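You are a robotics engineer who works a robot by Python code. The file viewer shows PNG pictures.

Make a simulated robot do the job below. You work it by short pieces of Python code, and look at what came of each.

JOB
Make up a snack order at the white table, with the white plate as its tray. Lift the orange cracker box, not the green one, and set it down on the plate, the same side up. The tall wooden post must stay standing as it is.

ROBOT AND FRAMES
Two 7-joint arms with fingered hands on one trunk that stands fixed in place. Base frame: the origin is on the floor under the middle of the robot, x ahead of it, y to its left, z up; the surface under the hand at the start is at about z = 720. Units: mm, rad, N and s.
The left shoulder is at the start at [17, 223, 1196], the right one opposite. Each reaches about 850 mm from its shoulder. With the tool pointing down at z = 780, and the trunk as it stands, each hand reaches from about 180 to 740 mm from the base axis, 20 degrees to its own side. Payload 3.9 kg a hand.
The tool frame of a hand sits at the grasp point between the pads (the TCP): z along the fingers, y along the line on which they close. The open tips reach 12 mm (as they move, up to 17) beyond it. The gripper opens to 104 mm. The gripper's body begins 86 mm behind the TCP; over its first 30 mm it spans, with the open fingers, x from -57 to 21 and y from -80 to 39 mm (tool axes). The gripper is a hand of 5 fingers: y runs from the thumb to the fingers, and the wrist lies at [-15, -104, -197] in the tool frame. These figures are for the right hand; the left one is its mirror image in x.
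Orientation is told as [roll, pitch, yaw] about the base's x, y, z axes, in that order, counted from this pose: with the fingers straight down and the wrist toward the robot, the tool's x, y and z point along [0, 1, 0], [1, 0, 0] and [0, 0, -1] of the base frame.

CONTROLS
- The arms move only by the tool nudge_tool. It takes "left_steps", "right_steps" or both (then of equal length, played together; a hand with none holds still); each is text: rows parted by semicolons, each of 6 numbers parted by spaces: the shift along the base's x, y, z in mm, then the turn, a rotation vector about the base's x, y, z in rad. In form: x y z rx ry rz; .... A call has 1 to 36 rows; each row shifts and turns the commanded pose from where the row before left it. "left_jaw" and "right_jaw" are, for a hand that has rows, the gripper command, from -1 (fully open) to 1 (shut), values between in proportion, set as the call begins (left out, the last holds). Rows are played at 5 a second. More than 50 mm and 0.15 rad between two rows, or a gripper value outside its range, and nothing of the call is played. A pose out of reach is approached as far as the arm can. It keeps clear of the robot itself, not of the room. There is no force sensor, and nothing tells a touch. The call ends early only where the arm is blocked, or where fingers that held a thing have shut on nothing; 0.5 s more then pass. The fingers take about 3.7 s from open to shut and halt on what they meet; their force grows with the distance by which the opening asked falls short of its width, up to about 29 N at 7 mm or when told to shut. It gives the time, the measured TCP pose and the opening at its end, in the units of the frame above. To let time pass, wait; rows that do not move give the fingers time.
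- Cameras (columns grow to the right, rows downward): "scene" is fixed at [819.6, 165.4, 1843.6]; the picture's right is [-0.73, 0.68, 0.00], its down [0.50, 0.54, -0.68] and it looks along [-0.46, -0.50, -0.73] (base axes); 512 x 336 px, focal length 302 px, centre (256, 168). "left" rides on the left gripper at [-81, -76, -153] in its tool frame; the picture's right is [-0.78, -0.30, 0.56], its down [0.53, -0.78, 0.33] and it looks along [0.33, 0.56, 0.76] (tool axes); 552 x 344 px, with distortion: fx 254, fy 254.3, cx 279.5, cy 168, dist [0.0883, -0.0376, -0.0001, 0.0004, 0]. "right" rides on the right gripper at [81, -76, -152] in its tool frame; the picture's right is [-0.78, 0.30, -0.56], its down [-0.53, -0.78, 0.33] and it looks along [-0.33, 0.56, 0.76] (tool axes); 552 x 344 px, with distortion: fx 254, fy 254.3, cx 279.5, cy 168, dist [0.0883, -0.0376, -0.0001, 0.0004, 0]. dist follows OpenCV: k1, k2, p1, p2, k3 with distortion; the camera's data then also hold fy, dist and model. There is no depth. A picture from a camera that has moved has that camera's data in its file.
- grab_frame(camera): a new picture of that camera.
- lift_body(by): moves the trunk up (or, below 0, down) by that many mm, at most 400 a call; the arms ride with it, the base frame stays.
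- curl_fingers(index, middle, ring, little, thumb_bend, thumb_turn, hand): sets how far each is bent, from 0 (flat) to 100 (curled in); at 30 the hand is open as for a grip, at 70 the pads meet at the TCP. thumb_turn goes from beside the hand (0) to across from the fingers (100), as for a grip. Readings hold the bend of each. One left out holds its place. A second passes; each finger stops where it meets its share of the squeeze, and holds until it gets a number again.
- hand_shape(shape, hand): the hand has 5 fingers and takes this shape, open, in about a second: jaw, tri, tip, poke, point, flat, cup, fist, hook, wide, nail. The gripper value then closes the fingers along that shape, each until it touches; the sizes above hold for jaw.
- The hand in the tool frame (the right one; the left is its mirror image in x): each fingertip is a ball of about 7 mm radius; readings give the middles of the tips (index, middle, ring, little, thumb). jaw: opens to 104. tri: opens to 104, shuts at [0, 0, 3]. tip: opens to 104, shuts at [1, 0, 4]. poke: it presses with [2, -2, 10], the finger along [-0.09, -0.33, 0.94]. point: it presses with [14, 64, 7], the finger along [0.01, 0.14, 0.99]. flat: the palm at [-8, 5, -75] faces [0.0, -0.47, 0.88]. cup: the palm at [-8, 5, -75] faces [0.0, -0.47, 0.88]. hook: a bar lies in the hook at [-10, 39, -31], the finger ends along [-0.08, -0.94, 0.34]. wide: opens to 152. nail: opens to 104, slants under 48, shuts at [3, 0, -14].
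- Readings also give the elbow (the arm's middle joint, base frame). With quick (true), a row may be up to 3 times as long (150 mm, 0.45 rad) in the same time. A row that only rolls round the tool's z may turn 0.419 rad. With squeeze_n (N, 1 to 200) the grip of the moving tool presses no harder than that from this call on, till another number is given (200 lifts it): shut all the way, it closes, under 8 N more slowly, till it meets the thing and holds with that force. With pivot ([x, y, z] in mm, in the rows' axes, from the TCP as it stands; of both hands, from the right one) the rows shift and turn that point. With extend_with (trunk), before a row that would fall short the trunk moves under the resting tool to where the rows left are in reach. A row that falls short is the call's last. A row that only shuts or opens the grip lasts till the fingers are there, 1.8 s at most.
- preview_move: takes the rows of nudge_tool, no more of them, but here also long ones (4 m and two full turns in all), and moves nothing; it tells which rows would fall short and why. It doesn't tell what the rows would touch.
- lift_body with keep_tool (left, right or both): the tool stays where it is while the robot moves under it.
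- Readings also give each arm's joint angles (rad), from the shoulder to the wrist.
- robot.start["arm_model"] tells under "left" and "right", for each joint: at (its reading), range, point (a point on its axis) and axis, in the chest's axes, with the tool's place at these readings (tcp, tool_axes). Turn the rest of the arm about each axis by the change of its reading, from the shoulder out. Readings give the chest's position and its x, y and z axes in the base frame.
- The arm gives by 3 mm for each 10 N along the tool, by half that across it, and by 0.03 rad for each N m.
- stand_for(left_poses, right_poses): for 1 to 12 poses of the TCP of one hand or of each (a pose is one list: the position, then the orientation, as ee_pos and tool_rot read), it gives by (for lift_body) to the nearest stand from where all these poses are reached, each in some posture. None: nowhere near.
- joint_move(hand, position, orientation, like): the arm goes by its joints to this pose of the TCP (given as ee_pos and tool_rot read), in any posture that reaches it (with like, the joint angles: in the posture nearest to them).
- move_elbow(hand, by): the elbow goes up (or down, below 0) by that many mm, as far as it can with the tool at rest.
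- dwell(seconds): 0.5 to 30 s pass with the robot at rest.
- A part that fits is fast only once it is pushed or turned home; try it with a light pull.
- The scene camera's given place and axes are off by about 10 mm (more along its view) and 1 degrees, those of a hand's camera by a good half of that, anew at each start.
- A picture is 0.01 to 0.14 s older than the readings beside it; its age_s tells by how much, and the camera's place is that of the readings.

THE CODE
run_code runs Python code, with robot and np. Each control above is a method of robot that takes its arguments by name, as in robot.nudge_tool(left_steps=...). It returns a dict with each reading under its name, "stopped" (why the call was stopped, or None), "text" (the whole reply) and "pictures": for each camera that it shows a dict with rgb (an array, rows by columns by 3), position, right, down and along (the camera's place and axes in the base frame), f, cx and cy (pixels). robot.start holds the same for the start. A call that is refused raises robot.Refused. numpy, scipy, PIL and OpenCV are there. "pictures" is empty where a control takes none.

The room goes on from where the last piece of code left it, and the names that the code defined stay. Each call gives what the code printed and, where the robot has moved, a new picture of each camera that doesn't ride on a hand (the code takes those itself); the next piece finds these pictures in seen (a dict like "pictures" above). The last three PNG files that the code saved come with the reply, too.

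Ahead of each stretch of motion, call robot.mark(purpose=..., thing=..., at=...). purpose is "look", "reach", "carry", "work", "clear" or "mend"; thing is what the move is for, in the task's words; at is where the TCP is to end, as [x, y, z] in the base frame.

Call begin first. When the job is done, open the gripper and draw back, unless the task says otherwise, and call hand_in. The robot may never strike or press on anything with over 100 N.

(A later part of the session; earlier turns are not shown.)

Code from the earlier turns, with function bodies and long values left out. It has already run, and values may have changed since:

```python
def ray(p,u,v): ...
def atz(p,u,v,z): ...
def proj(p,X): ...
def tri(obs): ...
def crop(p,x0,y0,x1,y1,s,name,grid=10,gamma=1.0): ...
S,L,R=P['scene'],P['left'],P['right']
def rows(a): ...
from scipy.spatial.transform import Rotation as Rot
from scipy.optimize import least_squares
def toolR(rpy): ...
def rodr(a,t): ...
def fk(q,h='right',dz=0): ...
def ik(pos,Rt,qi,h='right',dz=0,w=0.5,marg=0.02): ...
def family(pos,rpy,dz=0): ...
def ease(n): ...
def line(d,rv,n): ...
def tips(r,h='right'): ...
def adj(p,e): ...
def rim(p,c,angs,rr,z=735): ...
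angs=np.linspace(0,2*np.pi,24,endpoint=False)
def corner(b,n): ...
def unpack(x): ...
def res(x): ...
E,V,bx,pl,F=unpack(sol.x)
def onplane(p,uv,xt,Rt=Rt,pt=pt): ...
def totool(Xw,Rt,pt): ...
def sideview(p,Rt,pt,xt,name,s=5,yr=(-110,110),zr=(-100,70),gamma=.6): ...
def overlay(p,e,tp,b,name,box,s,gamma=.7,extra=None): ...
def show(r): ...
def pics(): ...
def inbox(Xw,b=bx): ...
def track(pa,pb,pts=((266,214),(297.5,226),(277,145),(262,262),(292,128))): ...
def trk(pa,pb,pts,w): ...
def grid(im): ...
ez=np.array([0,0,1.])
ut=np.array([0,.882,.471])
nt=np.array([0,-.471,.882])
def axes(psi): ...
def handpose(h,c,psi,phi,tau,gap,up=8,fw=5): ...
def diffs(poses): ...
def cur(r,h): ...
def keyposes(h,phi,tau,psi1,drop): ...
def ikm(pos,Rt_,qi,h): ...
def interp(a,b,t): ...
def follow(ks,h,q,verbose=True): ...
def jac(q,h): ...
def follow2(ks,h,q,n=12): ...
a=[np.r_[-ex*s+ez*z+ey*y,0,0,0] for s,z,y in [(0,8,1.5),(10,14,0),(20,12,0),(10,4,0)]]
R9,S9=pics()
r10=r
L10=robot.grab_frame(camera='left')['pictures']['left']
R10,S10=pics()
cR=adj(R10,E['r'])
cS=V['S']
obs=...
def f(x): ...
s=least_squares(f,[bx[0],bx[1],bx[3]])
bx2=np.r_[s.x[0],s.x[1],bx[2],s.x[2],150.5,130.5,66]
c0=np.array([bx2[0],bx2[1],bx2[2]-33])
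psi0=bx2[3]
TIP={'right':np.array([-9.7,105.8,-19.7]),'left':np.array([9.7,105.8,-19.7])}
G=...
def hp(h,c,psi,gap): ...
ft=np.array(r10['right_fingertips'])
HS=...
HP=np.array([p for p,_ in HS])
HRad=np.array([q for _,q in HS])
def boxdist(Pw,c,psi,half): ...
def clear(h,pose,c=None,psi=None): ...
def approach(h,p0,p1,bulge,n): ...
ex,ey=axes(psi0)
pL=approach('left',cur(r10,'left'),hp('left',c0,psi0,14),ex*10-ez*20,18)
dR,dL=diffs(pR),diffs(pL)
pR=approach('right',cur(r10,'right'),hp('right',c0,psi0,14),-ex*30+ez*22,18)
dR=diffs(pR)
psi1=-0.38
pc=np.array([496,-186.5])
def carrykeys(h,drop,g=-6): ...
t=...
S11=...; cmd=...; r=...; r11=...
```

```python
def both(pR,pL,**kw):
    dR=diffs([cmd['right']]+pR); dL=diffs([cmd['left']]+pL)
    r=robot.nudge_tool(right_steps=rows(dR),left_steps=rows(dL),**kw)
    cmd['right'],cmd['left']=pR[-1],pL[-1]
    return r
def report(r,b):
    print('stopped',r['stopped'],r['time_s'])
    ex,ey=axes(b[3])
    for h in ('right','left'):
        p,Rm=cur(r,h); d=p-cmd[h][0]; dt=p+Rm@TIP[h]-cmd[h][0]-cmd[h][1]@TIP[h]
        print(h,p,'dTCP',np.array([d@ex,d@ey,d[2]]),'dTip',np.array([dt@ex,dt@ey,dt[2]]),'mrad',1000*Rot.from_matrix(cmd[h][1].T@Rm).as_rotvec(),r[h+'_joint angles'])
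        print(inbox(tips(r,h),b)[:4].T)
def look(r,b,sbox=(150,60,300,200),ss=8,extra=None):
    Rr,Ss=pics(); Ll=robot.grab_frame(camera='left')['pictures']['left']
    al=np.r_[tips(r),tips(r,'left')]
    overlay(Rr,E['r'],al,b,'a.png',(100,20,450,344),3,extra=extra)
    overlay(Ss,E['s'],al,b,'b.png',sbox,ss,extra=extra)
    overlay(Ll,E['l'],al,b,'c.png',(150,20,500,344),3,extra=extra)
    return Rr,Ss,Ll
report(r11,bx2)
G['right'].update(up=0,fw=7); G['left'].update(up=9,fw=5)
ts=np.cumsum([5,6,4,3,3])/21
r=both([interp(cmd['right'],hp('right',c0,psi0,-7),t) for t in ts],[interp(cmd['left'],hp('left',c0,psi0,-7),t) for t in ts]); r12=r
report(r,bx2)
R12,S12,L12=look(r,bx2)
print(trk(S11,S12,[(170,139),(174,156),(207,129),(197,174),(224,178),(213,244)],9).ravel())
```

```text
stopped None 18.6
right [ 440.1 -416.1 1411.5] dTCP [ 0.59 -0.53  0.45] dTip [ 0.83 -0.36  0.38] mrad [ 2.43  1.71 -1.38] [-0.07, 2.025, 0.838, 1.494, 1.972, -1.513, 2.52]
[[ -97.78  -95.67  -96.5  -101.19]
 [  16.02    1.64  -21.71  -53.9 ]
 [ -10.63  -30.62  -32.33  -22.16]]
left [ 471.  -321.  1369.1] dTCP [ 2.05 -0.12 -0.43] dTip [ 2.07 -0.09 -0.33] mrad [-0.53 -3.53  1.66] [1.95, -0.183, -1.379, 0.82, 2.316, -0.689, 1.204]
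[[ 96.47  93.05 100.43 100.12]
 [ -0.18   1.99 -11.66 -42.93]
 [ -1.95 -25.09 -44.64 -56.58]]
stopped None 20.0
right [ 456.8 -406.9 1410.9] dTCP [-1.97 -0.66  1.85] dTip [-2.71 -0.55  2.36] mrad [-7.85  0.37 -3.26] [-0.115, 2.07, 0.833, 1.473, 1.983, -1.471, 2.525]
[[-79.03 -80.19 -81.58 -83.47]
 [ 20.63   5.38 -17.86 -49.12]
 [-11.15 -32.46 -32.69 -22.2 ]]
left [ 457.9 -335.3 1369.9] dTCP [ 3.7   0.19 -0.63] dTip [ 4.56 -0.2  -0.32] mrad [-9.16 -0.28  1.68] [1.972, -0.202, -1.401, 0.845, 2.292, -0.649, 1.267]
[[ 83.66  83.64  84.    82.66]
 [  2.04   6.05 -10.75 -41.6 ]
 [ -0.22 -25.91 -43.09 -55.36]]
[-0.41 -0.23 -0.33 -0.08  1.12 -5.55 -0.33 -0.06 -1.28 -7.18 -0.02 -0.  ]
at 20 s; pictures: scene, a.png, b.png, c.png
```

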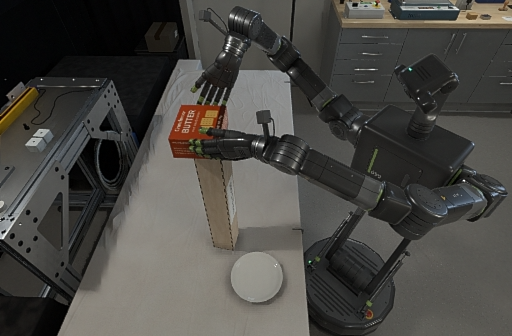

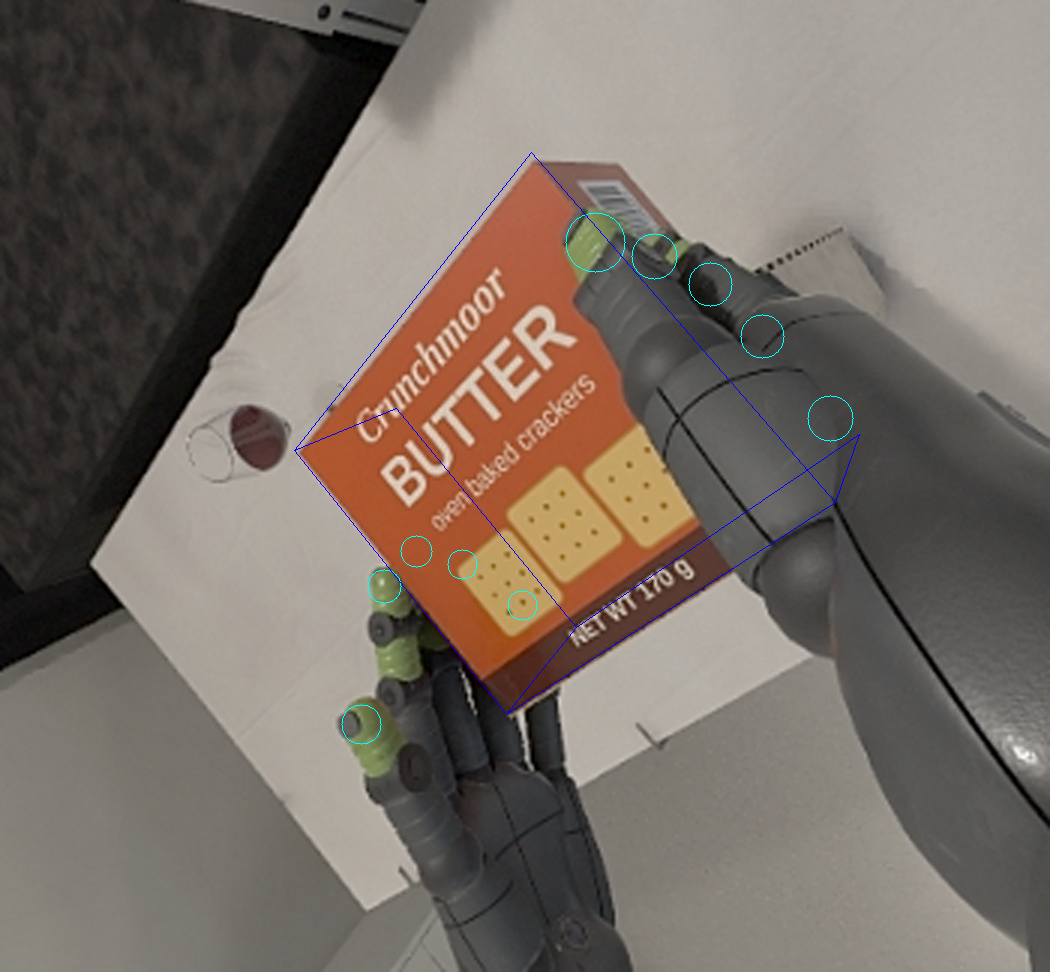

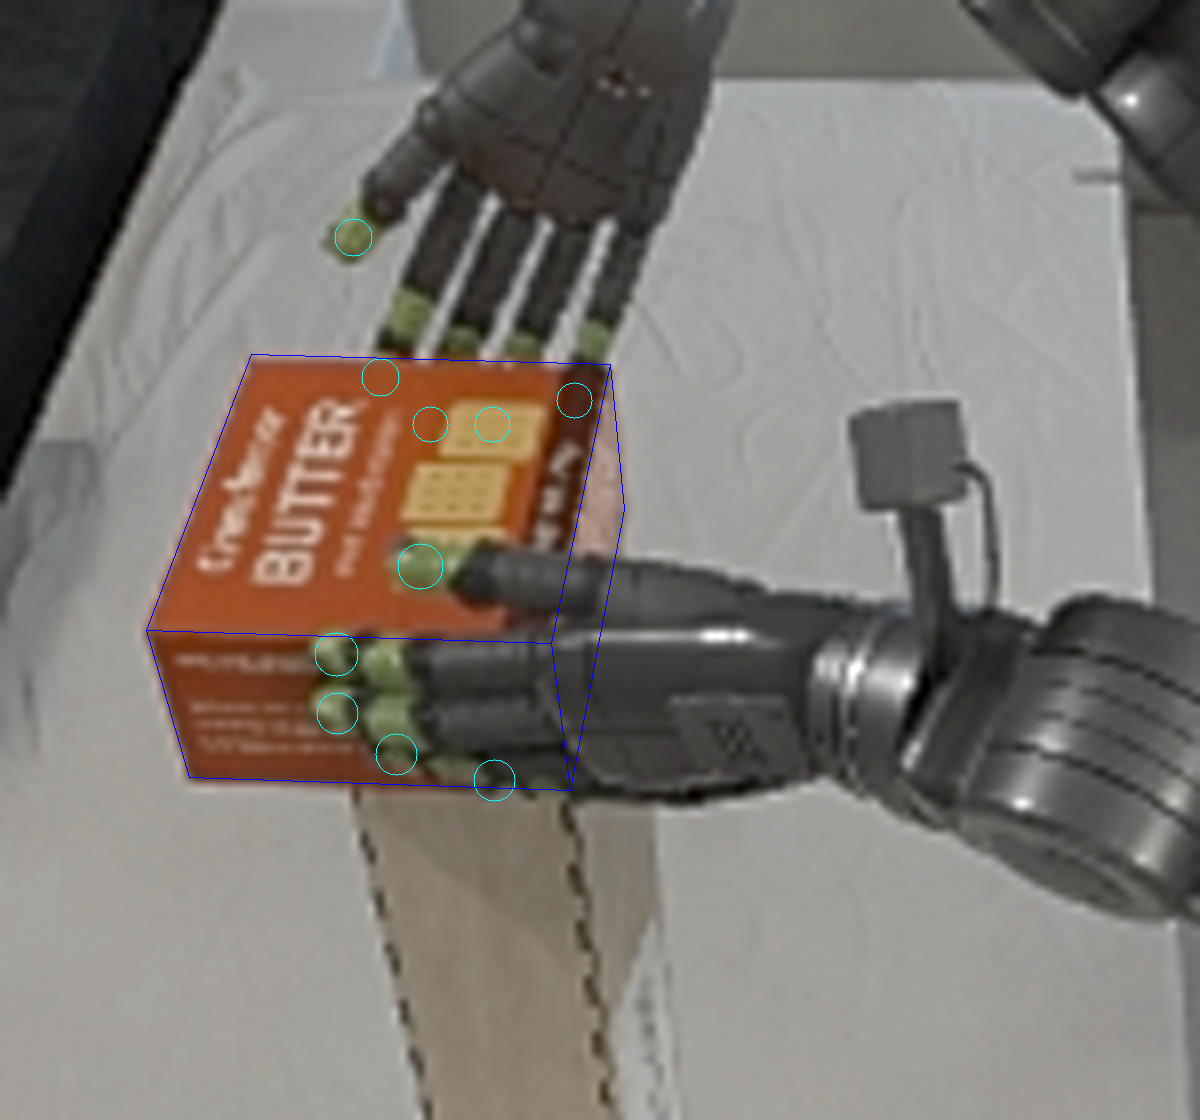

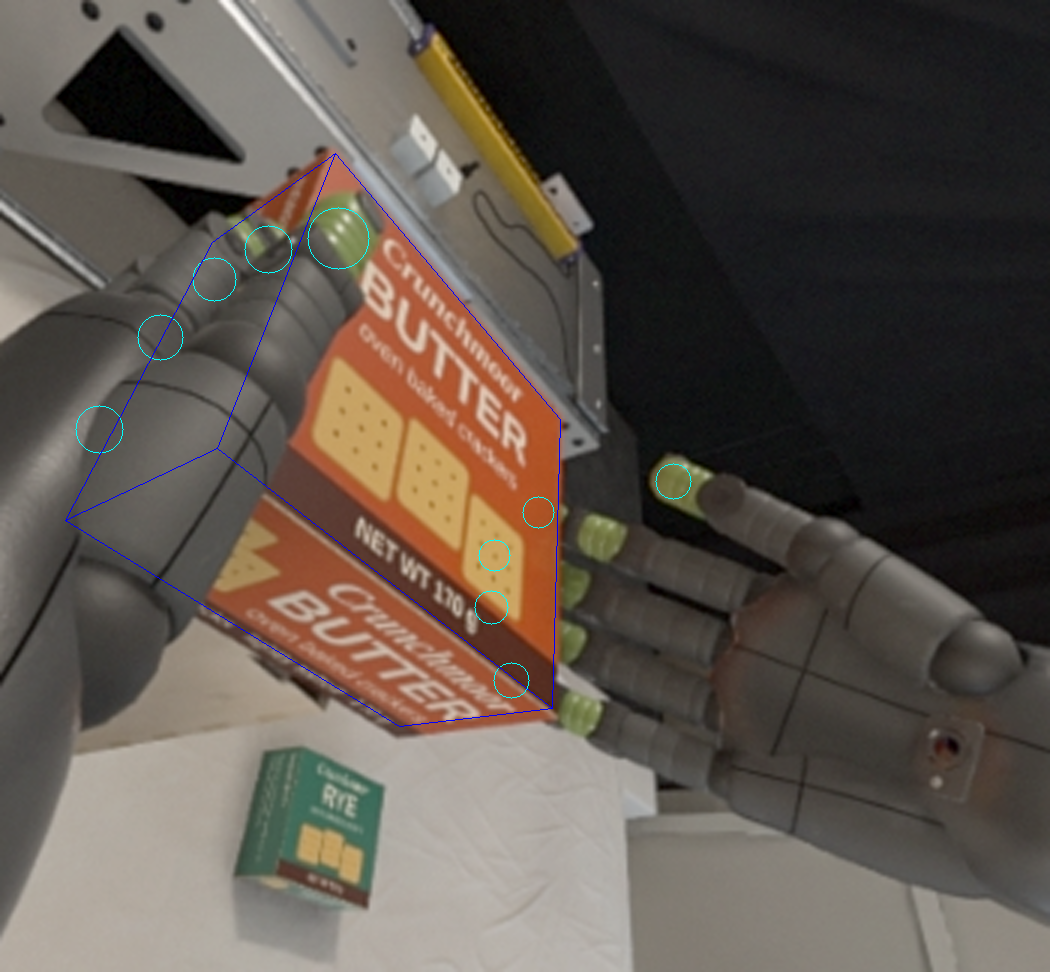

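```python
gq=-11
robot.mark(purpose='carry',thing='orange cracker box',at=[round(float(v)) for v in hp('right',[*pc,772],psi1,gq)[0]])
seq=[(0,-9),(0,gq),(2,gq),(8,gq),(16,gq),(22,gq)]
r=both(*[[hp(h,c0+[0,0,z],psi0,g) for z,g in seq] for h in ('right','left')]); r13=r
b=bx2.copy(); b[2]+=22
report(r,b)
R13,S13,L13=look(r,b)
ptsR=[(100+562/3,20+525/3),(100+510/3,20+582/3),(100+500/3,20+380/3),(100+640/3,20+612/3)]
ptsL=[(150+358/3,20+428/3),(150+494/3,20+560/3),(150+460/3,20+370/3),(150+400/3,20+655/3)]
print(trk(R12,R13,ptsR,21).ravel(),trk(L12,L13,ptsL,21).ravel())
```

```text
stopped None 21.7
right [ 459.8 -404.7 1428.1] dTCP [-2.28 -0.19 -2.95] dTip [-3.74 -0.58 -2.2 ] mrad [-15.44  -2.15   0.39] [-0.133, 2.136, 0.845, 1.386, 2.021, -1.496, 2.499]
[[-79.27 -81.05 -79.68 -80.78]
 [ 20.67   5.9  -18.04 -48.56]
 [-16.81 -36.34 -39.01 -26.7 ]]
left [ 458.2 -336.2 1391.8] dTCP [ 7.3   1.05 -0.73] dTip [ 9.33  0.07 -0.04] mrad [-21.81  -0.24   3.22] [2.011, -0.232, -1.377, 0.773, 2.29, -0.696, 1.274]
[[ 81.11  81.65  81.96  84.34]
 [  1.44   4.59 -11.32 -41.93]
 [ -0.62 -25.15 -43.07 -55.46]]
[ 2.99 -1.88  2.8  -1.12  2.49 -2.31  3.62 -1.77] [ 0.43  1.76 -0.24  1.67 -0.2   1.6  -0.13  1.74]
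at 22 s; pictures: scene, a.png, b.png, c.png
```

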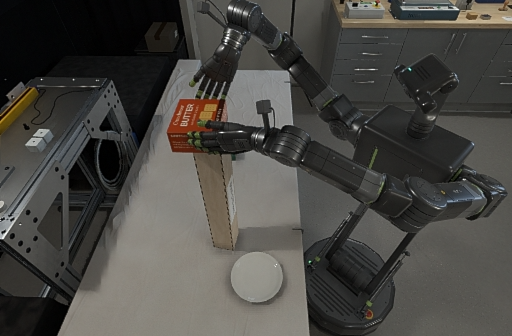

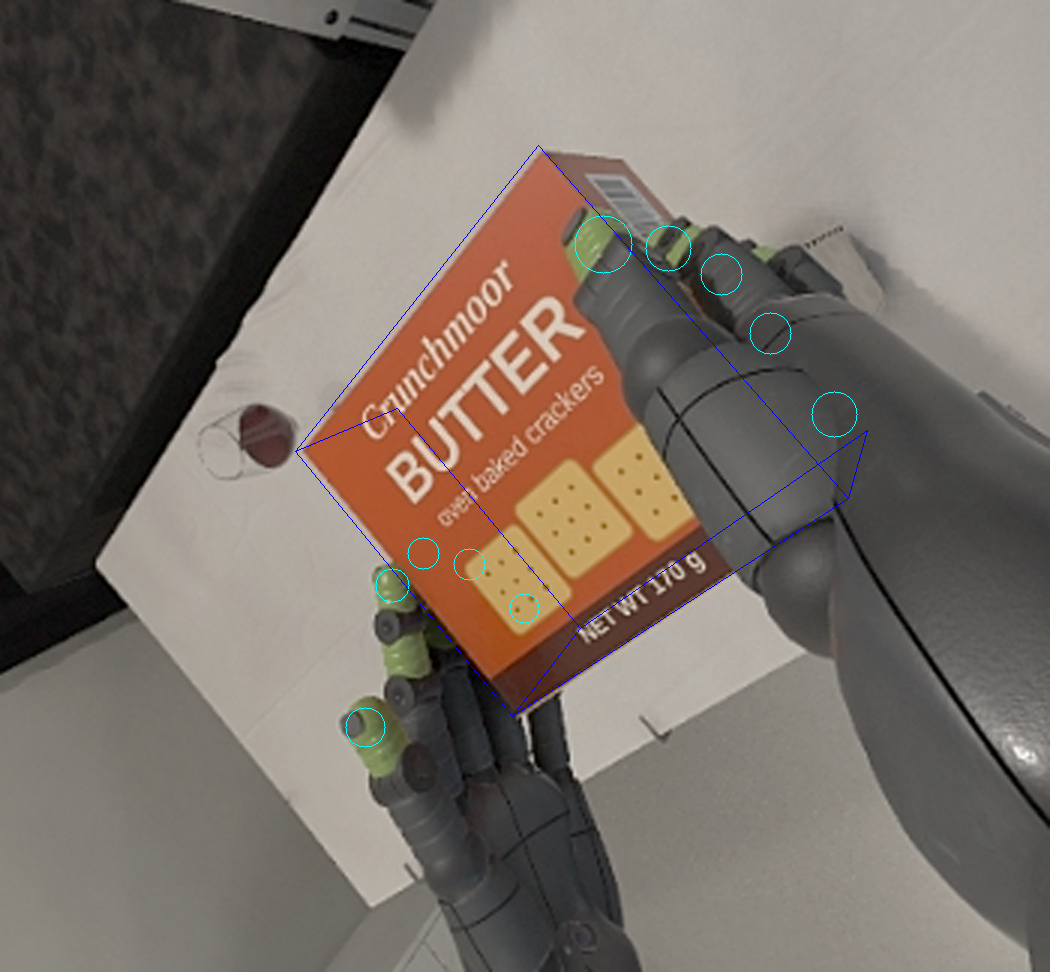

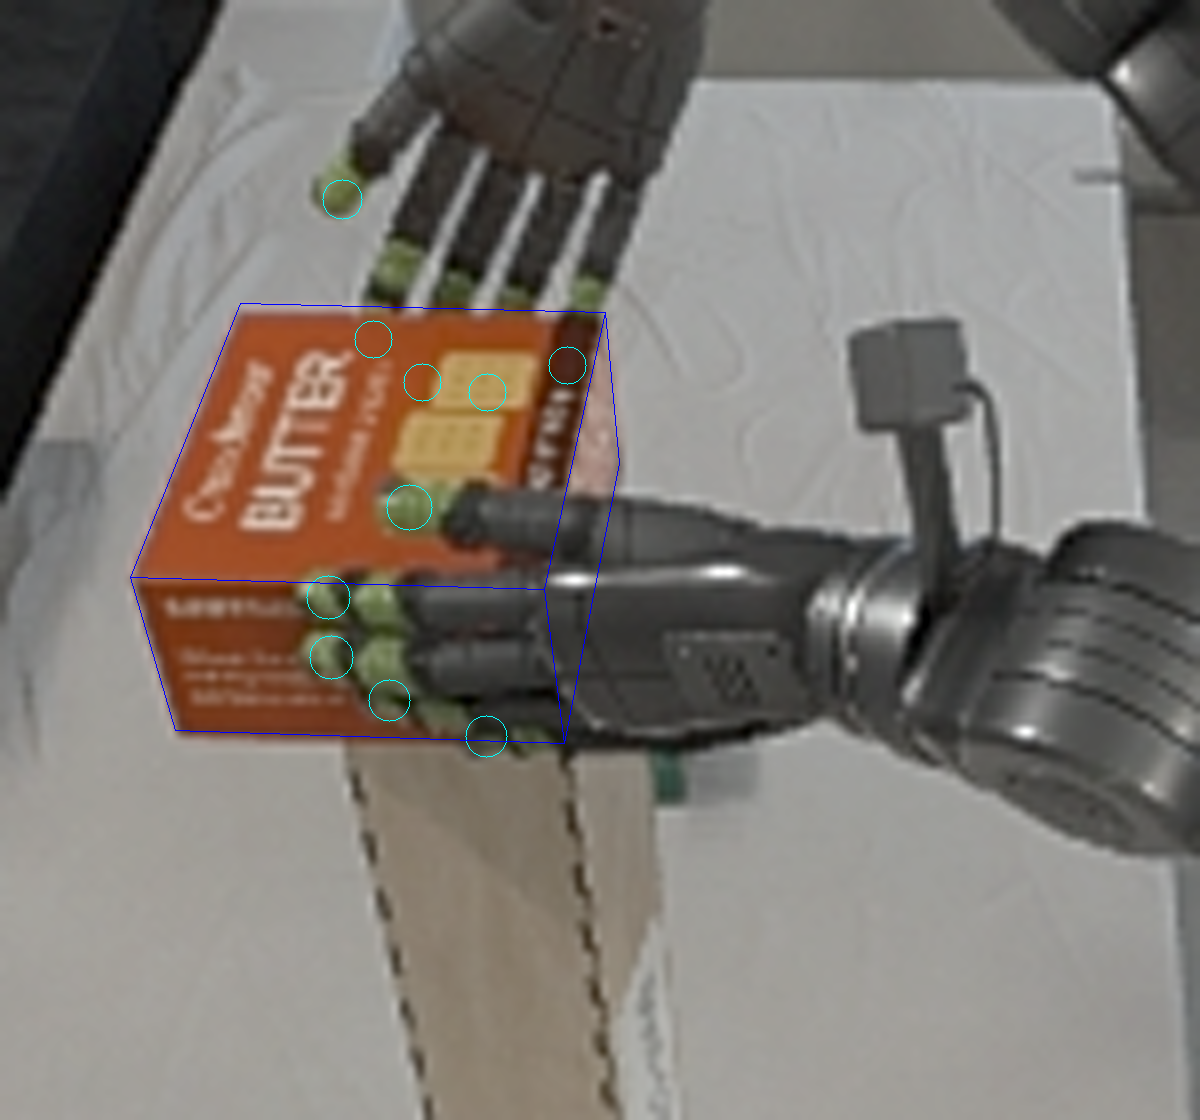

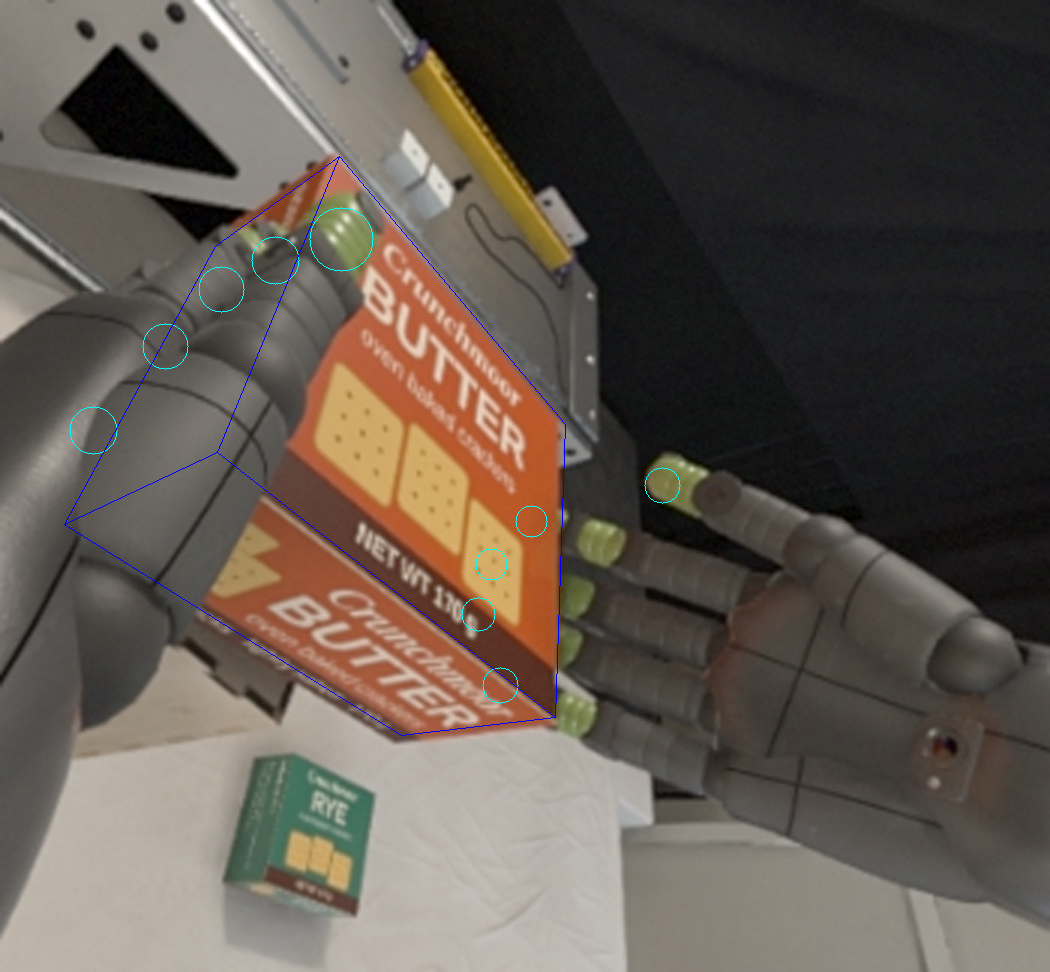

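```python
def aty(p,uv,y):
    o,d=ray(p,*uv); return o+d*(y-o[1])/d[1]
print('chest',aty(V['S'],(350.7,172.7),-150),aty(V['S'],(424,217),150),'waist',aty(V['S'],(353,193),-100),'link foot',aty(V['S'],(372,290),100))
from scipy.interpolate import CubicSpline
ctrl=np.array([[c0[0],c0[1],1344],[493,-330,1352],[494,-186.5,1375],[496,-186.5,1330],[496,-186.5,1240],[496,-186.5,1070]])
from math import comb
tt=np.linspace(0,1,400); B=sum(comb(5,i)*(tt**i*(1-tt)**(5-i))[:,None]*ctrl[i] for i in range(6))
sl=np.r_[0,np.cumsum(np.linalg.norm(np.diff(B,axis=0),axis=1))]; n=28
ss=np.cumsum(ease(n))*sl[-1]; C=np.stack([np.interp(ss,sl,B[:,i]) for i in range(3)],1)
fr=np.clip(ss/330,0,1); PS=psi0+(psi1-psi0)*np.sin(fr*np.pi/2)
cR_=[hp('right',c,p,gq) for c,p in zip(C,PS)]; cL_=[hp('left',c,p,gq) for c,p in zip(C,PS)]
def boxclear(c,p):
    ex,ey=axes(p); g=np.linspace(-1,1,15)
    Pw=np.array([c+ex*75*a+ey*65*b_-ez*36 for a in g for b_ in g])
    return boxdist(Pw,np.array([477,-395,1005]),np.radians(-54.5),[42,42,285]).min()
print(sl[-1]); print(np.c_[C,PS,[boxclear(c,p) for c,p in zip(C,PS)],[clear('right',p)[1] for p in cR_],[clear('left',p)[1] for p in cL_]])
print(robot.preview_move(right_steps=rows(diffs([cmd['right']]+cR_+[hp('right',[*pc,1025],psi1,gq)])),left_steps=rows(diffs([cmd['left']]+cL_+[hp('left',[*pc,1025],psi1,gq)])))['text'])
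print(follow2([cmd['left']]+cL_[3::4],'left',np.array(r13['left_joint angles']),5))
print(follow2([cmd['right']]+cR_[3::4],'right',np.array(r13['right_joint angles']),5))
Ra,_=pics(); print(trk(R13,Ra,ptsR,21).ravel())
```

```text
chest [  25.84 -150.    996.64] [ 249.99  150.   1247.1 ] waist [  65.44 -100.    950.76] link foot [ -826.54   100.   -1219.81]
463.8201854281443
[[ 494.29 -407.19 1344.4    -0.8    18.4    50.19   38.46]
 [ 494.18 -399.5  1345.21   -0.79   19.21   49.4    41.6 ]
 [ 494.07 -389.1  1346.33   -0.76   20.33   48.63   46.56]
 [ 493.96 -376.48 1347.68   -0.74   21.68   48.53   54.68]
 [ 493.88 -361.93 1349.14   -0.71   23.14   49.48   65.89]
 [ 493.82 -345.72 1350.57   -0.68   24.57   50.91   79.05]
 [ 493.81 -328.05 1351.75   -0.64   25.75   52.09   91.55]
 [ 493.85 -309.11 1352.39   -0.61   26.39   53.42  106.58]
 [ 493.94 -289.12 1352.03   -0.57   26.03   54.05  123.47]
 [ 494.09 -268.37 1349.99   -0.54   23.99   54.11  141.47]
 [ 494.32 -247.42 1345.08   -0.51   20.16   55.2   159.7 ]
 [ 494.62 -227.57 1335.59   -0.48   27.32   56.81  176.24]
 [ 494.96 -211.36 1320.29   -0.45   41.21   59.16  188.31]
 [ 495.27 -200.55 1300.55   -0.43   52.27   59.4   196.36]
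 [ 495.5  -194.22 1278.91   -0.41   59.04   58.78  202.03]
 [ 495.67 -190.65 1256.8    -0.39   63.03   61.62  205.83]
 [ 495.79 -188.67 1234.82   -0.38   65.32   58.21  207.97]
 [ 495.87 -187.59 1213.3    -0.38   66.55   56.88  209.12]
 [ 495.92 -187.02 1192.45   -0.38   67.12   57.45  209.7 ]
 [ 495.96 -186.73 1172.46   -0.38   67.41   57.74  209.99]
 [ 495.98 -186.59 1153.51   -0.38   67.54   57.88  210.13]
 [ 495.99 -186.53 1135.79   -0.38   67.6    57.94  210.19]
 [ 496.   -186.51 1119.52   -0.38   67.63   52.43  210.22]
 [ 496.   -186.5  1104.9    -0.38   67.63   42.09  210.22]
 [ 496.   -186.5  1092.2    -0.38   67.64   34.45  210.23]
 [ 496.   -186.5  1081.75   -0.38   67.64   29.48  210.23]
 [ 496.   -186.5  1074.01   -0.38   67.64   26.77  210.23]
 [ 496.   -186.5  1070.     -0.38   67.64   25.74  210.23]]
every row is in reach
left fingertips at the last pose, as now bent (base frame): [[525.0, -119.0, 1058.0], [528.0, -120.0, 1033.0], [513.0, -113.0, 1015.0], [486.0, -99.0, 1003.0], [498.0, -98.0, 1100.0]]
right fingertips at the last pose, as now bent (base frame): [[487.0, -264.0, 1044.0], [472.0, -259.0, 1024.0], [451.0, -250.0, 1021.0], [421.0, -240.0, 1034.0], [488.0, -270.0, 1098.0]]
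[[   2.06   -0.1    -1.46    1.      2.25   -0.59    1.46    0.19    0.3     2.    305.    170.   1342.    432.    -89.   1435.  ]
 [   2.23    0.12   -1.66    1.34    2.17   -0.41    1.79    0.22    0.52    2.    281.    244.   1388.    395.    -32.   1440.  ]
 [   2.48    0.31   -1.95    1.67    2.08   -0.2     2.08    0.17    0.49    1.    225.    305.   1435.    360.     34.   1423.  ]
 [   2.77    0.13   -2.45    1.93    2.22    0.32    2.2     0.13    0.12    3.    158.    254.   1489.    340.     59.   1344.  ]
 [   2.7    -0.04   -2.57    2.04    2.42    0.62    2.02    0.22    0.      3.    180.    201.   1478.    332.     53.   1262.  ]
 [   2.52   -0.07   -2.57    2.06    2.53    0.76    1.81    0.29    0.      3.    227.    190.   1444.    330.     49.   1197.  ]
 [   2.39   -0.05   -2.57    2.06    2.56    0.8     1.67    0.32    0.      3.    257.    198.   1416.    333.     53.   1161.  ]]
[[  -0.16    2.15    0.88    1.4     2.07   -1.47    2.48    0.34    0.41    2.     65.   -488.   1381.    292.   -423.   1572.  ]
 [  -0.2     2.21    0.93    1.44    2.16   -1.43    2.47    0.35    0.35    2.     76.   -475.   1395.    299.   -382.   1577.  ]
 [  -0.26    2.27    0.98    1.54    2.23   -1.32    2.5     0.36    0.3     2.     91.   -463.   1405.    311.   -325.   1560.  ]
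 [  -0.32    2.18    0.94    1.79    2.16   -1.13    2.55    0.38    0.38    2.     97.   -481.   1380.    321.   -303.   1481.  ]
 [  -0.38    2.09    0.85    2.      2.     -0.96    2.62    0.34    0.38    7.     99.   -500.   1350.    323.   -301.   1397.  ]
 [  -0.45    2.03    0.75    2.12    1.82   -0.82    2.7     0.29    0.3     7.    103.   -509.   1329.    323.   -301.   1329.  ]
 [  -0.5     2.02    0.7     2.17    1.71   -0.75    2.76    0.26    0.25    7.    107.   -512.   1319.    323.   -301.   1294.  ]]
[ 0.01 -0.01  0.02 -0.01 -0.   -0.01  0.01  0.01]
at 22 s; pictures: scene
```

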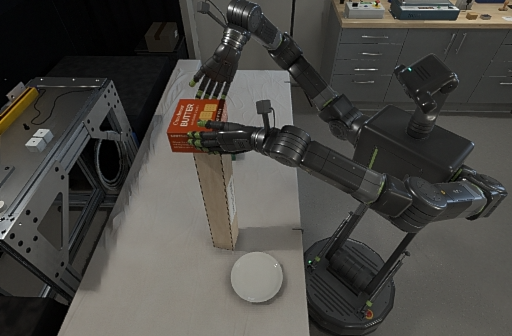

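```python
def mkcarry(psi1,zend,n=28,s0=0,s1=400):
    ct=ctrl.copy(); ct[-1,2]=zend
    B=sum(comb(5,i)*(tt**i*(1-tt)**(5-i))[:,None]*ct[i] for i in range(6))
    sl=np.r_[0,np.cumsum(np.linalg.norm(np.diff(B,axis=0),axis=1))]
    ss=np.cumsum(ease(n))*sl[-1]; C=np.stack([np.interp(ss,sl,B[:,i]) for i in range(3)],1)
    fr=np.clip((ss-s0)/(s1-s0),0,1); PS=psi0+(psi1-psi0)*np.sin(fr*np.pi/2)
    return C,PS,[hp('right',c,p,gq) for c,p in zip(C,PS)],[hp('left',c,p,gq) for c,p in zip(C,PS)]
for p1 in (-0.45,-0.52,-0.6,-0.7):
    C,PS,a,b_=mkcarry(p1,1080)
    print(p1,'clear',min(clear('right',p)[1] for p in a),clear('right',hp('right',[*pc,775],p1,gq))[1],clear('right',hp('right',[*pc,775],p1,15))[1],boxclear(np.array([*pc,775]),p1))
    ext=[1040,1010,980,950,920]
    t=robot.preview_move(right_steps=rows(diffs([cmd['right']]+a+[hp('right',[*pc,z],p1,gq) for z in ext])),left_steps=rows(diffs([cmd['left']]+b_+[hp('left',[*pc,z],p1,gq) for z in ext])))['text']
    print([l[:160] for l in t.split('\n') if 'fingertips' not in l])
    print(follow2([cmd['left']]+b_[6::7],'left',np.array(r13['left_joint angles']),7))
    print(follow2([cmd['right']]+a[6::7],'right',np.array(r13['right_joint angles']),7))
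```

```text
-0.45 clear 36.95027790122809 33.05958821119795 20.56705131816649 64.0046322962998
['right hand would fall short: row 31, 32, 33 (row 31: joint 1, 7 at its end (1 is at the shoulder); short by 11.0 mm and 0.0 rad; another posture of the arm reac']
[[   2.11    0.05   -1.52    1.2     2.22   -0.53    1.58    0.2     0.46    2.    302.    222.   1357.    419.    -45.   1439.  ]
 [   2.34    0.42   -1.88    1.73    2.07   -0.22    1.94    0.17    0.63    1.    247.    341.   1398.    375.     66.   1393.  ]
 [   2.56    0.11   -2.52    2.      2.31    0.53    1.92    0.12    0.05    3.    217.    248.   1454.    355.     71.   1249.  ]
 [   2.38    0.02   -2.57    2.01    2.39    0.72    1.74    0.26    0.      3.    261.    221.   1414.    351.     65.   1171.  ]]
[[  -0.17    2.2     0.9     1.45    2.11   -1.44    2.54    0.35    0.36    2.     70.   -477.   1394.    294.   -385.   1576.  ]
 [  -0.25    2.27    0.96    1.69    2.16   -1.22    2.67    0.37    0.29    2.     90.   -462.   1406.    307.   -290.   1530.  ]
 [  -0.36    2.1     0.81    2.06    1.91   -0.93    2.77    0.33    0.23    7.     97.   -497.   1355.    315.   -288.   1386.  ]
 [  -0.45    2.05    0.69    2.19    1.66   -0.77    2.9     0.26    0.1     7.    106.   -506.   1332.    315.   -289.   1304.  ]]
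-0.52 clear 45.49069168850458 42.0625872830212 31.195489570825572 59.6901369565013
['right hand would fall short: row 29, 30, 31, 32, 33 (row 29: joint 2, 7 at its end (1 is at the shoulder); short by 18.0 mm and 0.0 rad; another posture of the ']
[[   2.09    0.05   -1.49    1.18    2.23   -0.56    1.52    0.2     0.45    2.    306.    220.   1351.    426.    -44.   1439.  ]
 [   2.21    0.45   -1.73    1.69    2.11   -0.32    1.79    0.2     0.76    1.    267.    348.   1367.    389.     72.   1393.  ]
 [   2.43    0.26   -2.39    1.95    2.16    0.38    1.88    0.11    0.17    3.    244.    294.   1421.    373.     81.   1249.  ]
 [   2.29    0.16   -2.51    1.96    2.23    0.59    1.72    0.2     0.06    3.    278.    264.   1390.    373.     80.   1168.  ]]
[[  -0.17    2.21    0.9     1.46    2.1    -1.43    2.57    0.35    0.36    2.     69.   -476.   1395.    293.   -380.   1576.  ]
 [  -0.24    2.29    0.94    1.71    2.14   -1.22    2.74    0.37    0.26    7.     88.   -458.   1412.    303.   -279.   1530.  ]
 [  -0.33    2.14    0.79    2.08    1.86   -0.92    2.9     0.33    0.1     7.     96.   -491.   1365.    309.   -276.   1386.  ]
 [  -0.43    2.1     0.67    2.22    1.59   -0.76    3.      0.26    0.      7.    108.   -499.   1345.    309.   -276.   1304.  ]]
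-0.6 clear 48.494939878078625 52.61688053121814 43.672127084246085 55.25719557881163
['right hand would fall short: row 26, 29, 30, 31, 32, 33 (row 26: joint 2, 7 at its end (1 is at the shoulder); short by 7.0 mm and 0.0 rad; another posture of t']
[[   2.06    0.04   -1.46    1.15    2.25   -0.59    1.47    0.2     0.44    2.    309.    218.   1344.    433.    -42.   1439.  ]
 [   2.09    0.45   -1.6     1.63    2.16   -0.43    1.63    0.23    0.7     5.    284.    350.   1338.    407.     78.   1393.  ]
 [   2.16    0.45   -2.08    1.88    1.97    0.08    1.8     0.1     0.48    3.    278.    352.   1347.    395.     89.   1249.  ]
 [   2.09    0.36   -2.28    1.89    2.03    0.32    1.67    0.11    0.29    3.    298.    325.   1332.    395.     89.   1168.  ]]
[[  -0.16    2.21    0.89    1.47    2.09   -1.43    2.6     0.35    0.35    2.     68.   -475.   1397.    291.   -375.   1576.  ]
 [  -0.22    2.32    0.93    1.73    2.11   -1.22    2.83    0.37    0.17    7.     85.   -452.   1418.    298.   -267.   1530.  ]
 [  -0.3     2.19    0.77    2.11    1.82   -0.92    3.      0.33    0.      7.     95.   -482.   1379.    302.   -260.   1386.  ]
 [  -0.36    2.18    0.59    2.25    1.53   -0.73    3.      0.24    0.      7.    107.   -484.   1370.    302.   -261.   1304.  ]]
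-0.7 clear 48.486734894589844 66.1083685361744 58.50259782625234 51.77595725005994
['right hand would fall short: row 22, 24, 26, 29, 30, 31, 32, 33 (row 22: joint 2, 7 at its end (1 is at the shoulder); short by 18.0 mm and 0.0 rad; another pos']
[[   2.03    0.03   -1.42    1.11    2.27   -0.64    1.4     0.2     0.43    2.    313.    214.   1336.    442.    -40.   1439.  ]
 [   1.98    0.44   -1.48    1.55    2.23   -0.55    1.45    0.26    0.63    5.    299.    345.   1310.    429.     84.   1393.  ]
 [   1.8     0.54   -1.65    1.78    2.07   -0.28    1.42    0.18    0.73    4.    303.    376.   1250.    423.     98.   1249.  ]
 [   1.64    0.54   -1.7     1.79    2.     -0.17    1.33    0.13    0.72    4.    308.    376.   1203.    423.     98.   1168.  ]]
[[  -0.15    2.22    0.89    1.48    2.08   -1.43    2.64    0.35    0.34    2.     66.   -473.   1400.    290.   -369.   1576.  ]
 [  -0.2     2.35    0.92    1.75    2.08   -1.22    2.94    0.38    0.06    7.     83.   -444.   1427.    294.   -252.   1530.  ]
 [  -0.2     2.31    0.65    2.14    1.81   -0.85    3.      0.31    0.      7.     84.   -457.   1413.    295.   -241.   1386.  ]
 [  -0.15    2.57    0.23    2.29    1.5    -0.34    3.      0.11    0.      2.     84.   -397.   1464.    293.   -249.   1300.  ]]
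at 22 s; pictures: scene
```

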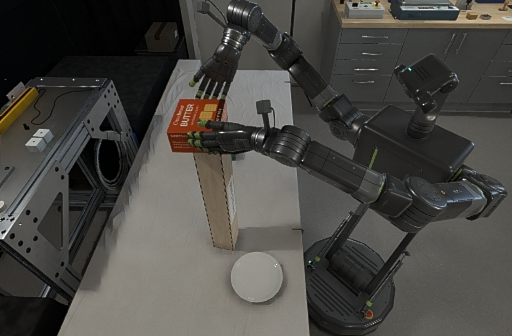

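```python
psi1=-0.46
C,PS,a,b_=mkcarry(psi1,1110,n=27)
t=robot.preview_move(right_steps=rows(diffs([cmd['right']]+a+[hp('right',[*pc,1050],psi1,gq)])),left_steps=rows(diffs([cmd['left']]+b_+[hp('left',[*pc,1050],psi1,gq)])))['text']; print(t.split('\n')[0])
print(min(boxclear(c,p) for c,p in zip(C,PS)))
if t.startswith('every row'):
    robot.mark(purpose='carry',thing='orange cracker box',at=[round(float(v)) for v in hp('right',[*pc,772],psi1,gq)[0]])
    r=both(a,b_); r14=r
    b=np.r_[pc,1110+33,psi1,bx2[4:]]
    report(r,b); print(r['left_elbow'],r['right_elbow'],r['chest position'],r['trunk travel left (down, up)'])
    ring=np.c_[pl[0]+pl[3]*np.cos(angs),pl[1]+pl[3]*np.sin(angs),np.full(24,pl[2])]
    R14,S14,L14=look(r,b,(160,70,420,320),4,ring)
    print(trk(R13,R14,ptsR,21).ravel(),trk(L13,L14,ptsL,21).ravel())
```

```text
every row is in reach
18.389225940116603
stopped None 27.6
right [ 461.3 -192.  1194.4] dTCP [-2.07 -0.31 -2.73] dTip [-4.03 -1.19 -1.86] mrad [-21.36   2.39   3.  ] [-0.401, 2.086, 0.728, 2.164, 1.742, -0.838, 2.897]
[[-76.43 -76.37 -76.02 -80.64]
 [ 20.15   4.71 -18.21 -49.2 ]
 [-14.5  -36.42 -37.57 -26.3 ]]
left [ 436.7 -128.7 1157.6] dTCP [ 7.21  1.48 -1.02] dTip [10.08 -0.02 -0.25] mrad [-30.83   0.86   2.11] [2.339, 0.229, -2.423, 2.033, 2.519, 0.525, 1.475]
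[[ 82.51  82.4   82.64  86.26]
 [  1.23   4.5  -11.09 -42.41]
 [  0.29 -25.35 -42.21 -56.11]]
[263.9, 282.0, 1403.4] [101.6, -499.2, 1346.7] [-21.5, -1.8, 1196.4] [-311.0, 81.0]
[-1.15  2.66 -0.92  2.85 -1.77  3.14 -0.95  2.28] [-0.46  0.42 -0.97  0.77 -0.22  0.63 -1.38  0.62]
at 28 s; pictures: scene, a.png, b.png, c.png
```

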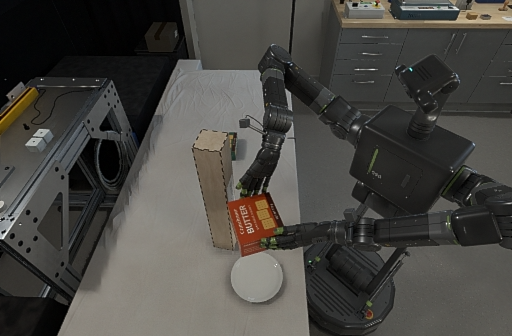

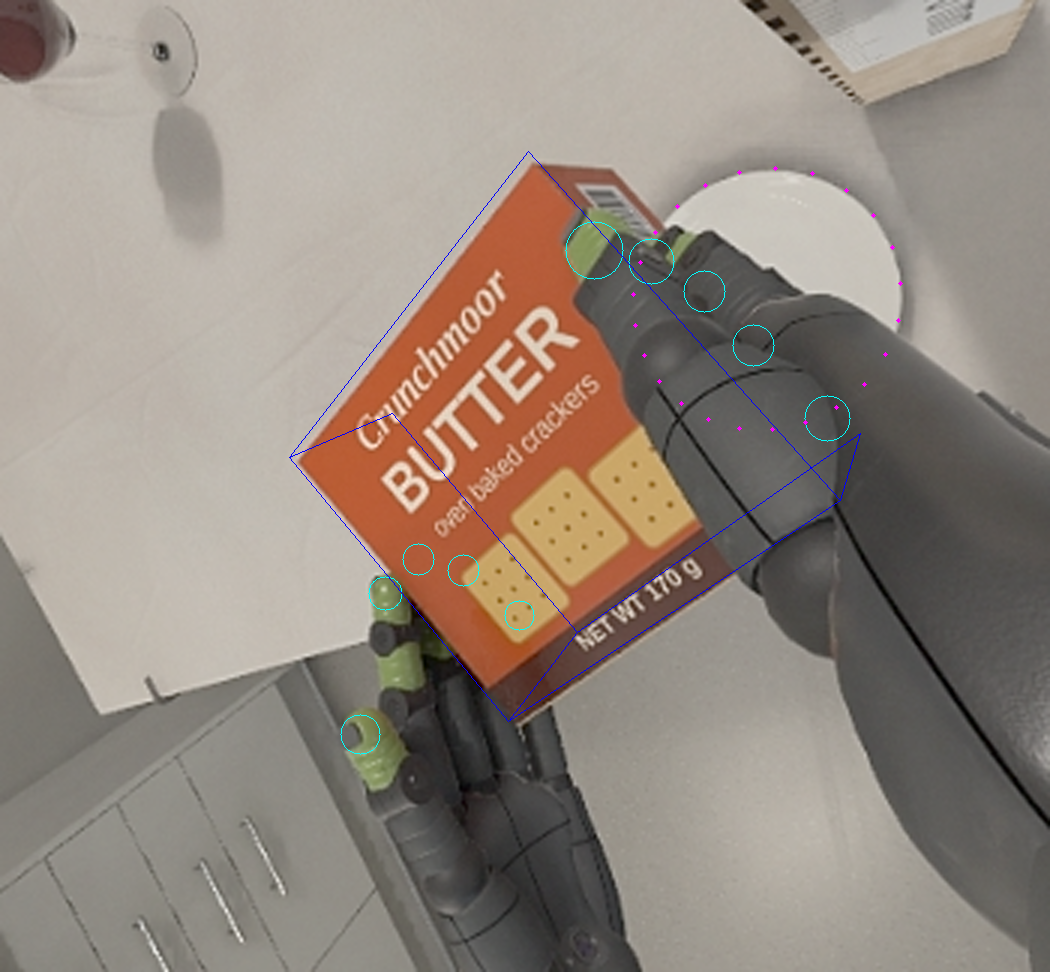

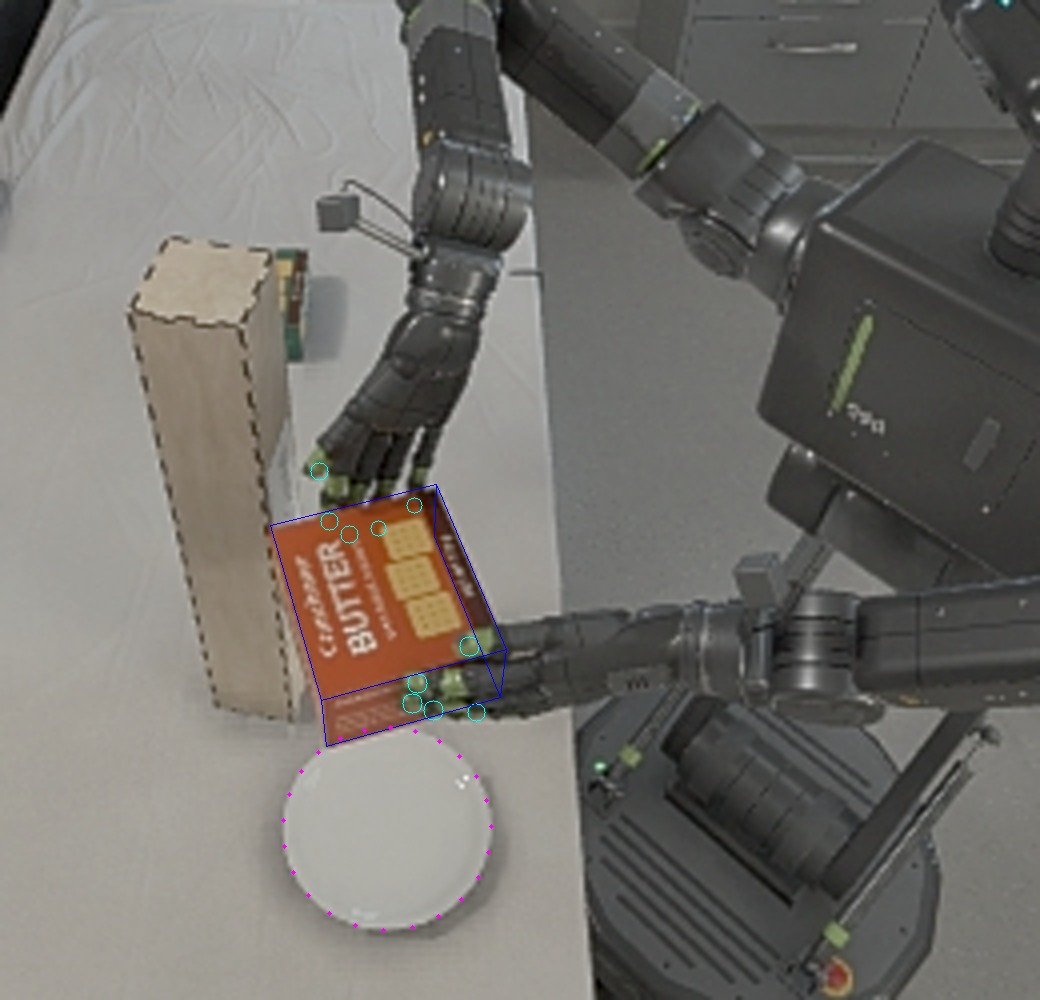

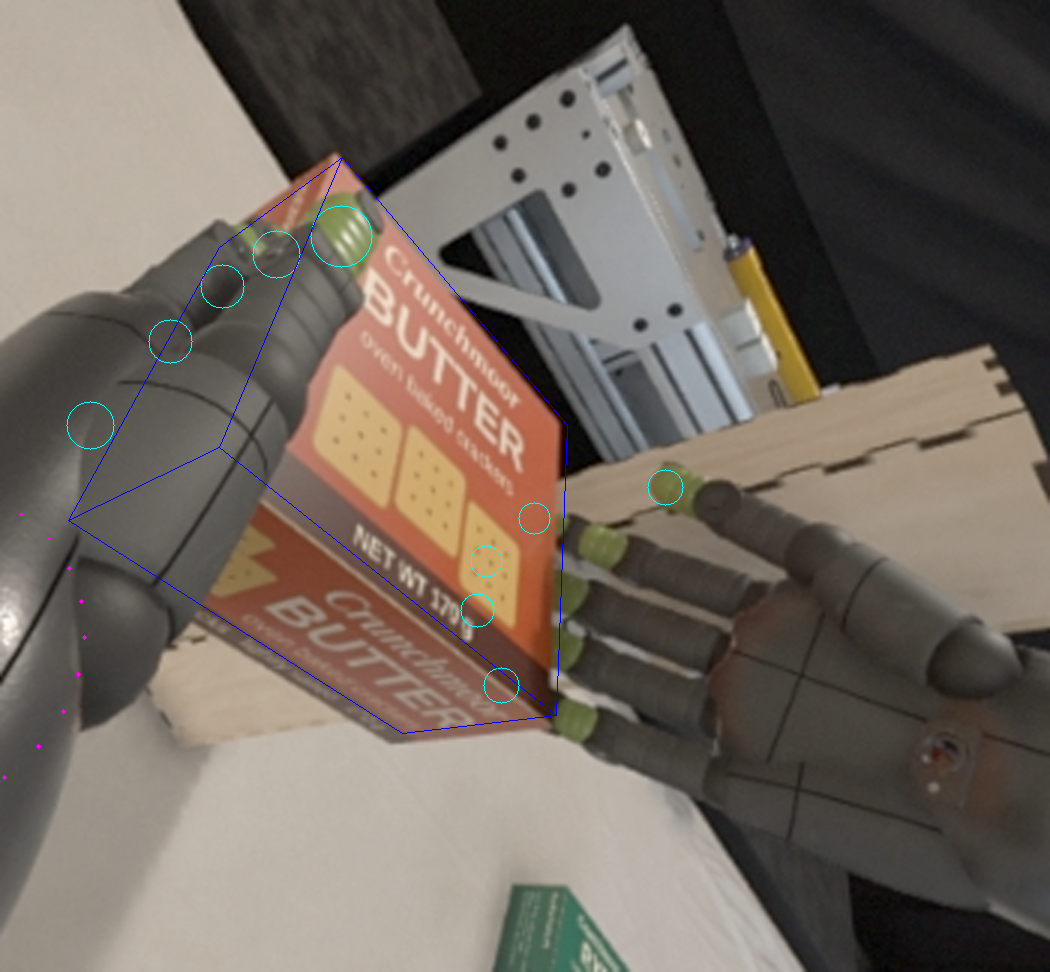

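```python
def lower(d):
    r=robot.lift_body(by=-d)
    for h in cmd: cmd[h]=(cmd[h][0]-[0,0,d],cmd[h][1])
    b[2]-=d
    report(r,b); print(r['chest position'],r['chest axes'],r['trunk travel left (down, up)'])
    return r
r=lower(90); r15=r
R15,S15,L15=look(r,b,(160,70,420,320),4,ring)
print(trk(R14,R15,ptsR,21).ravel(),trk(L14,L15,ptsL,21).ravel())
```

```text
stopped None 29.2
right [ 461.  -193.6 1106.8] dTCP [-3.64  0.13 -0.33] dTip [-5.91 -0.98  0.64] mrad [-24.05  -5.77   6.09] [-0.056, 2.192, 0.449, 2.225, 1.888, -0.705, 2.843]
[[-77.77 -77.08 -78.84 -82.73]
 [ 20.51   6.01 -18.32 -48.91]
 [-12.57 -32.98 -34.98 -23.45]]
left [ 436.5 -129.  1069.2] dTCP [6.85 1.43 0.58] dTip [ 9.52 -0.45  0.25] mrad [-29.63  -5.29  -7.72] [2.309, 0.365, -2.234, 2.112, 2.855, 0.469, 1.019]
[[ 81.43  81.83  82.57  85.32]
 [  1.31   4.06 -11.49 -43.07]
 [ -0.05 -24.86 -43.26 -55.31]]
[1.9, -2.2, 1104.8] [[0.9944, 0.0001, -0.1057], [0.0, 1.0, 0.0012], [0.1057, -0.0012, 0.9944]] [-221.0, 171.0]
[-0.05 -0.22 -0.02 -0.58 -0.11  0.09 -0.23 -0.46] [-1.1   1.21 -0.78  1.61  0.74  0.8  -2.39  1.21]
at 30 s; pictures: scene, a.png, b.png, c.png
```

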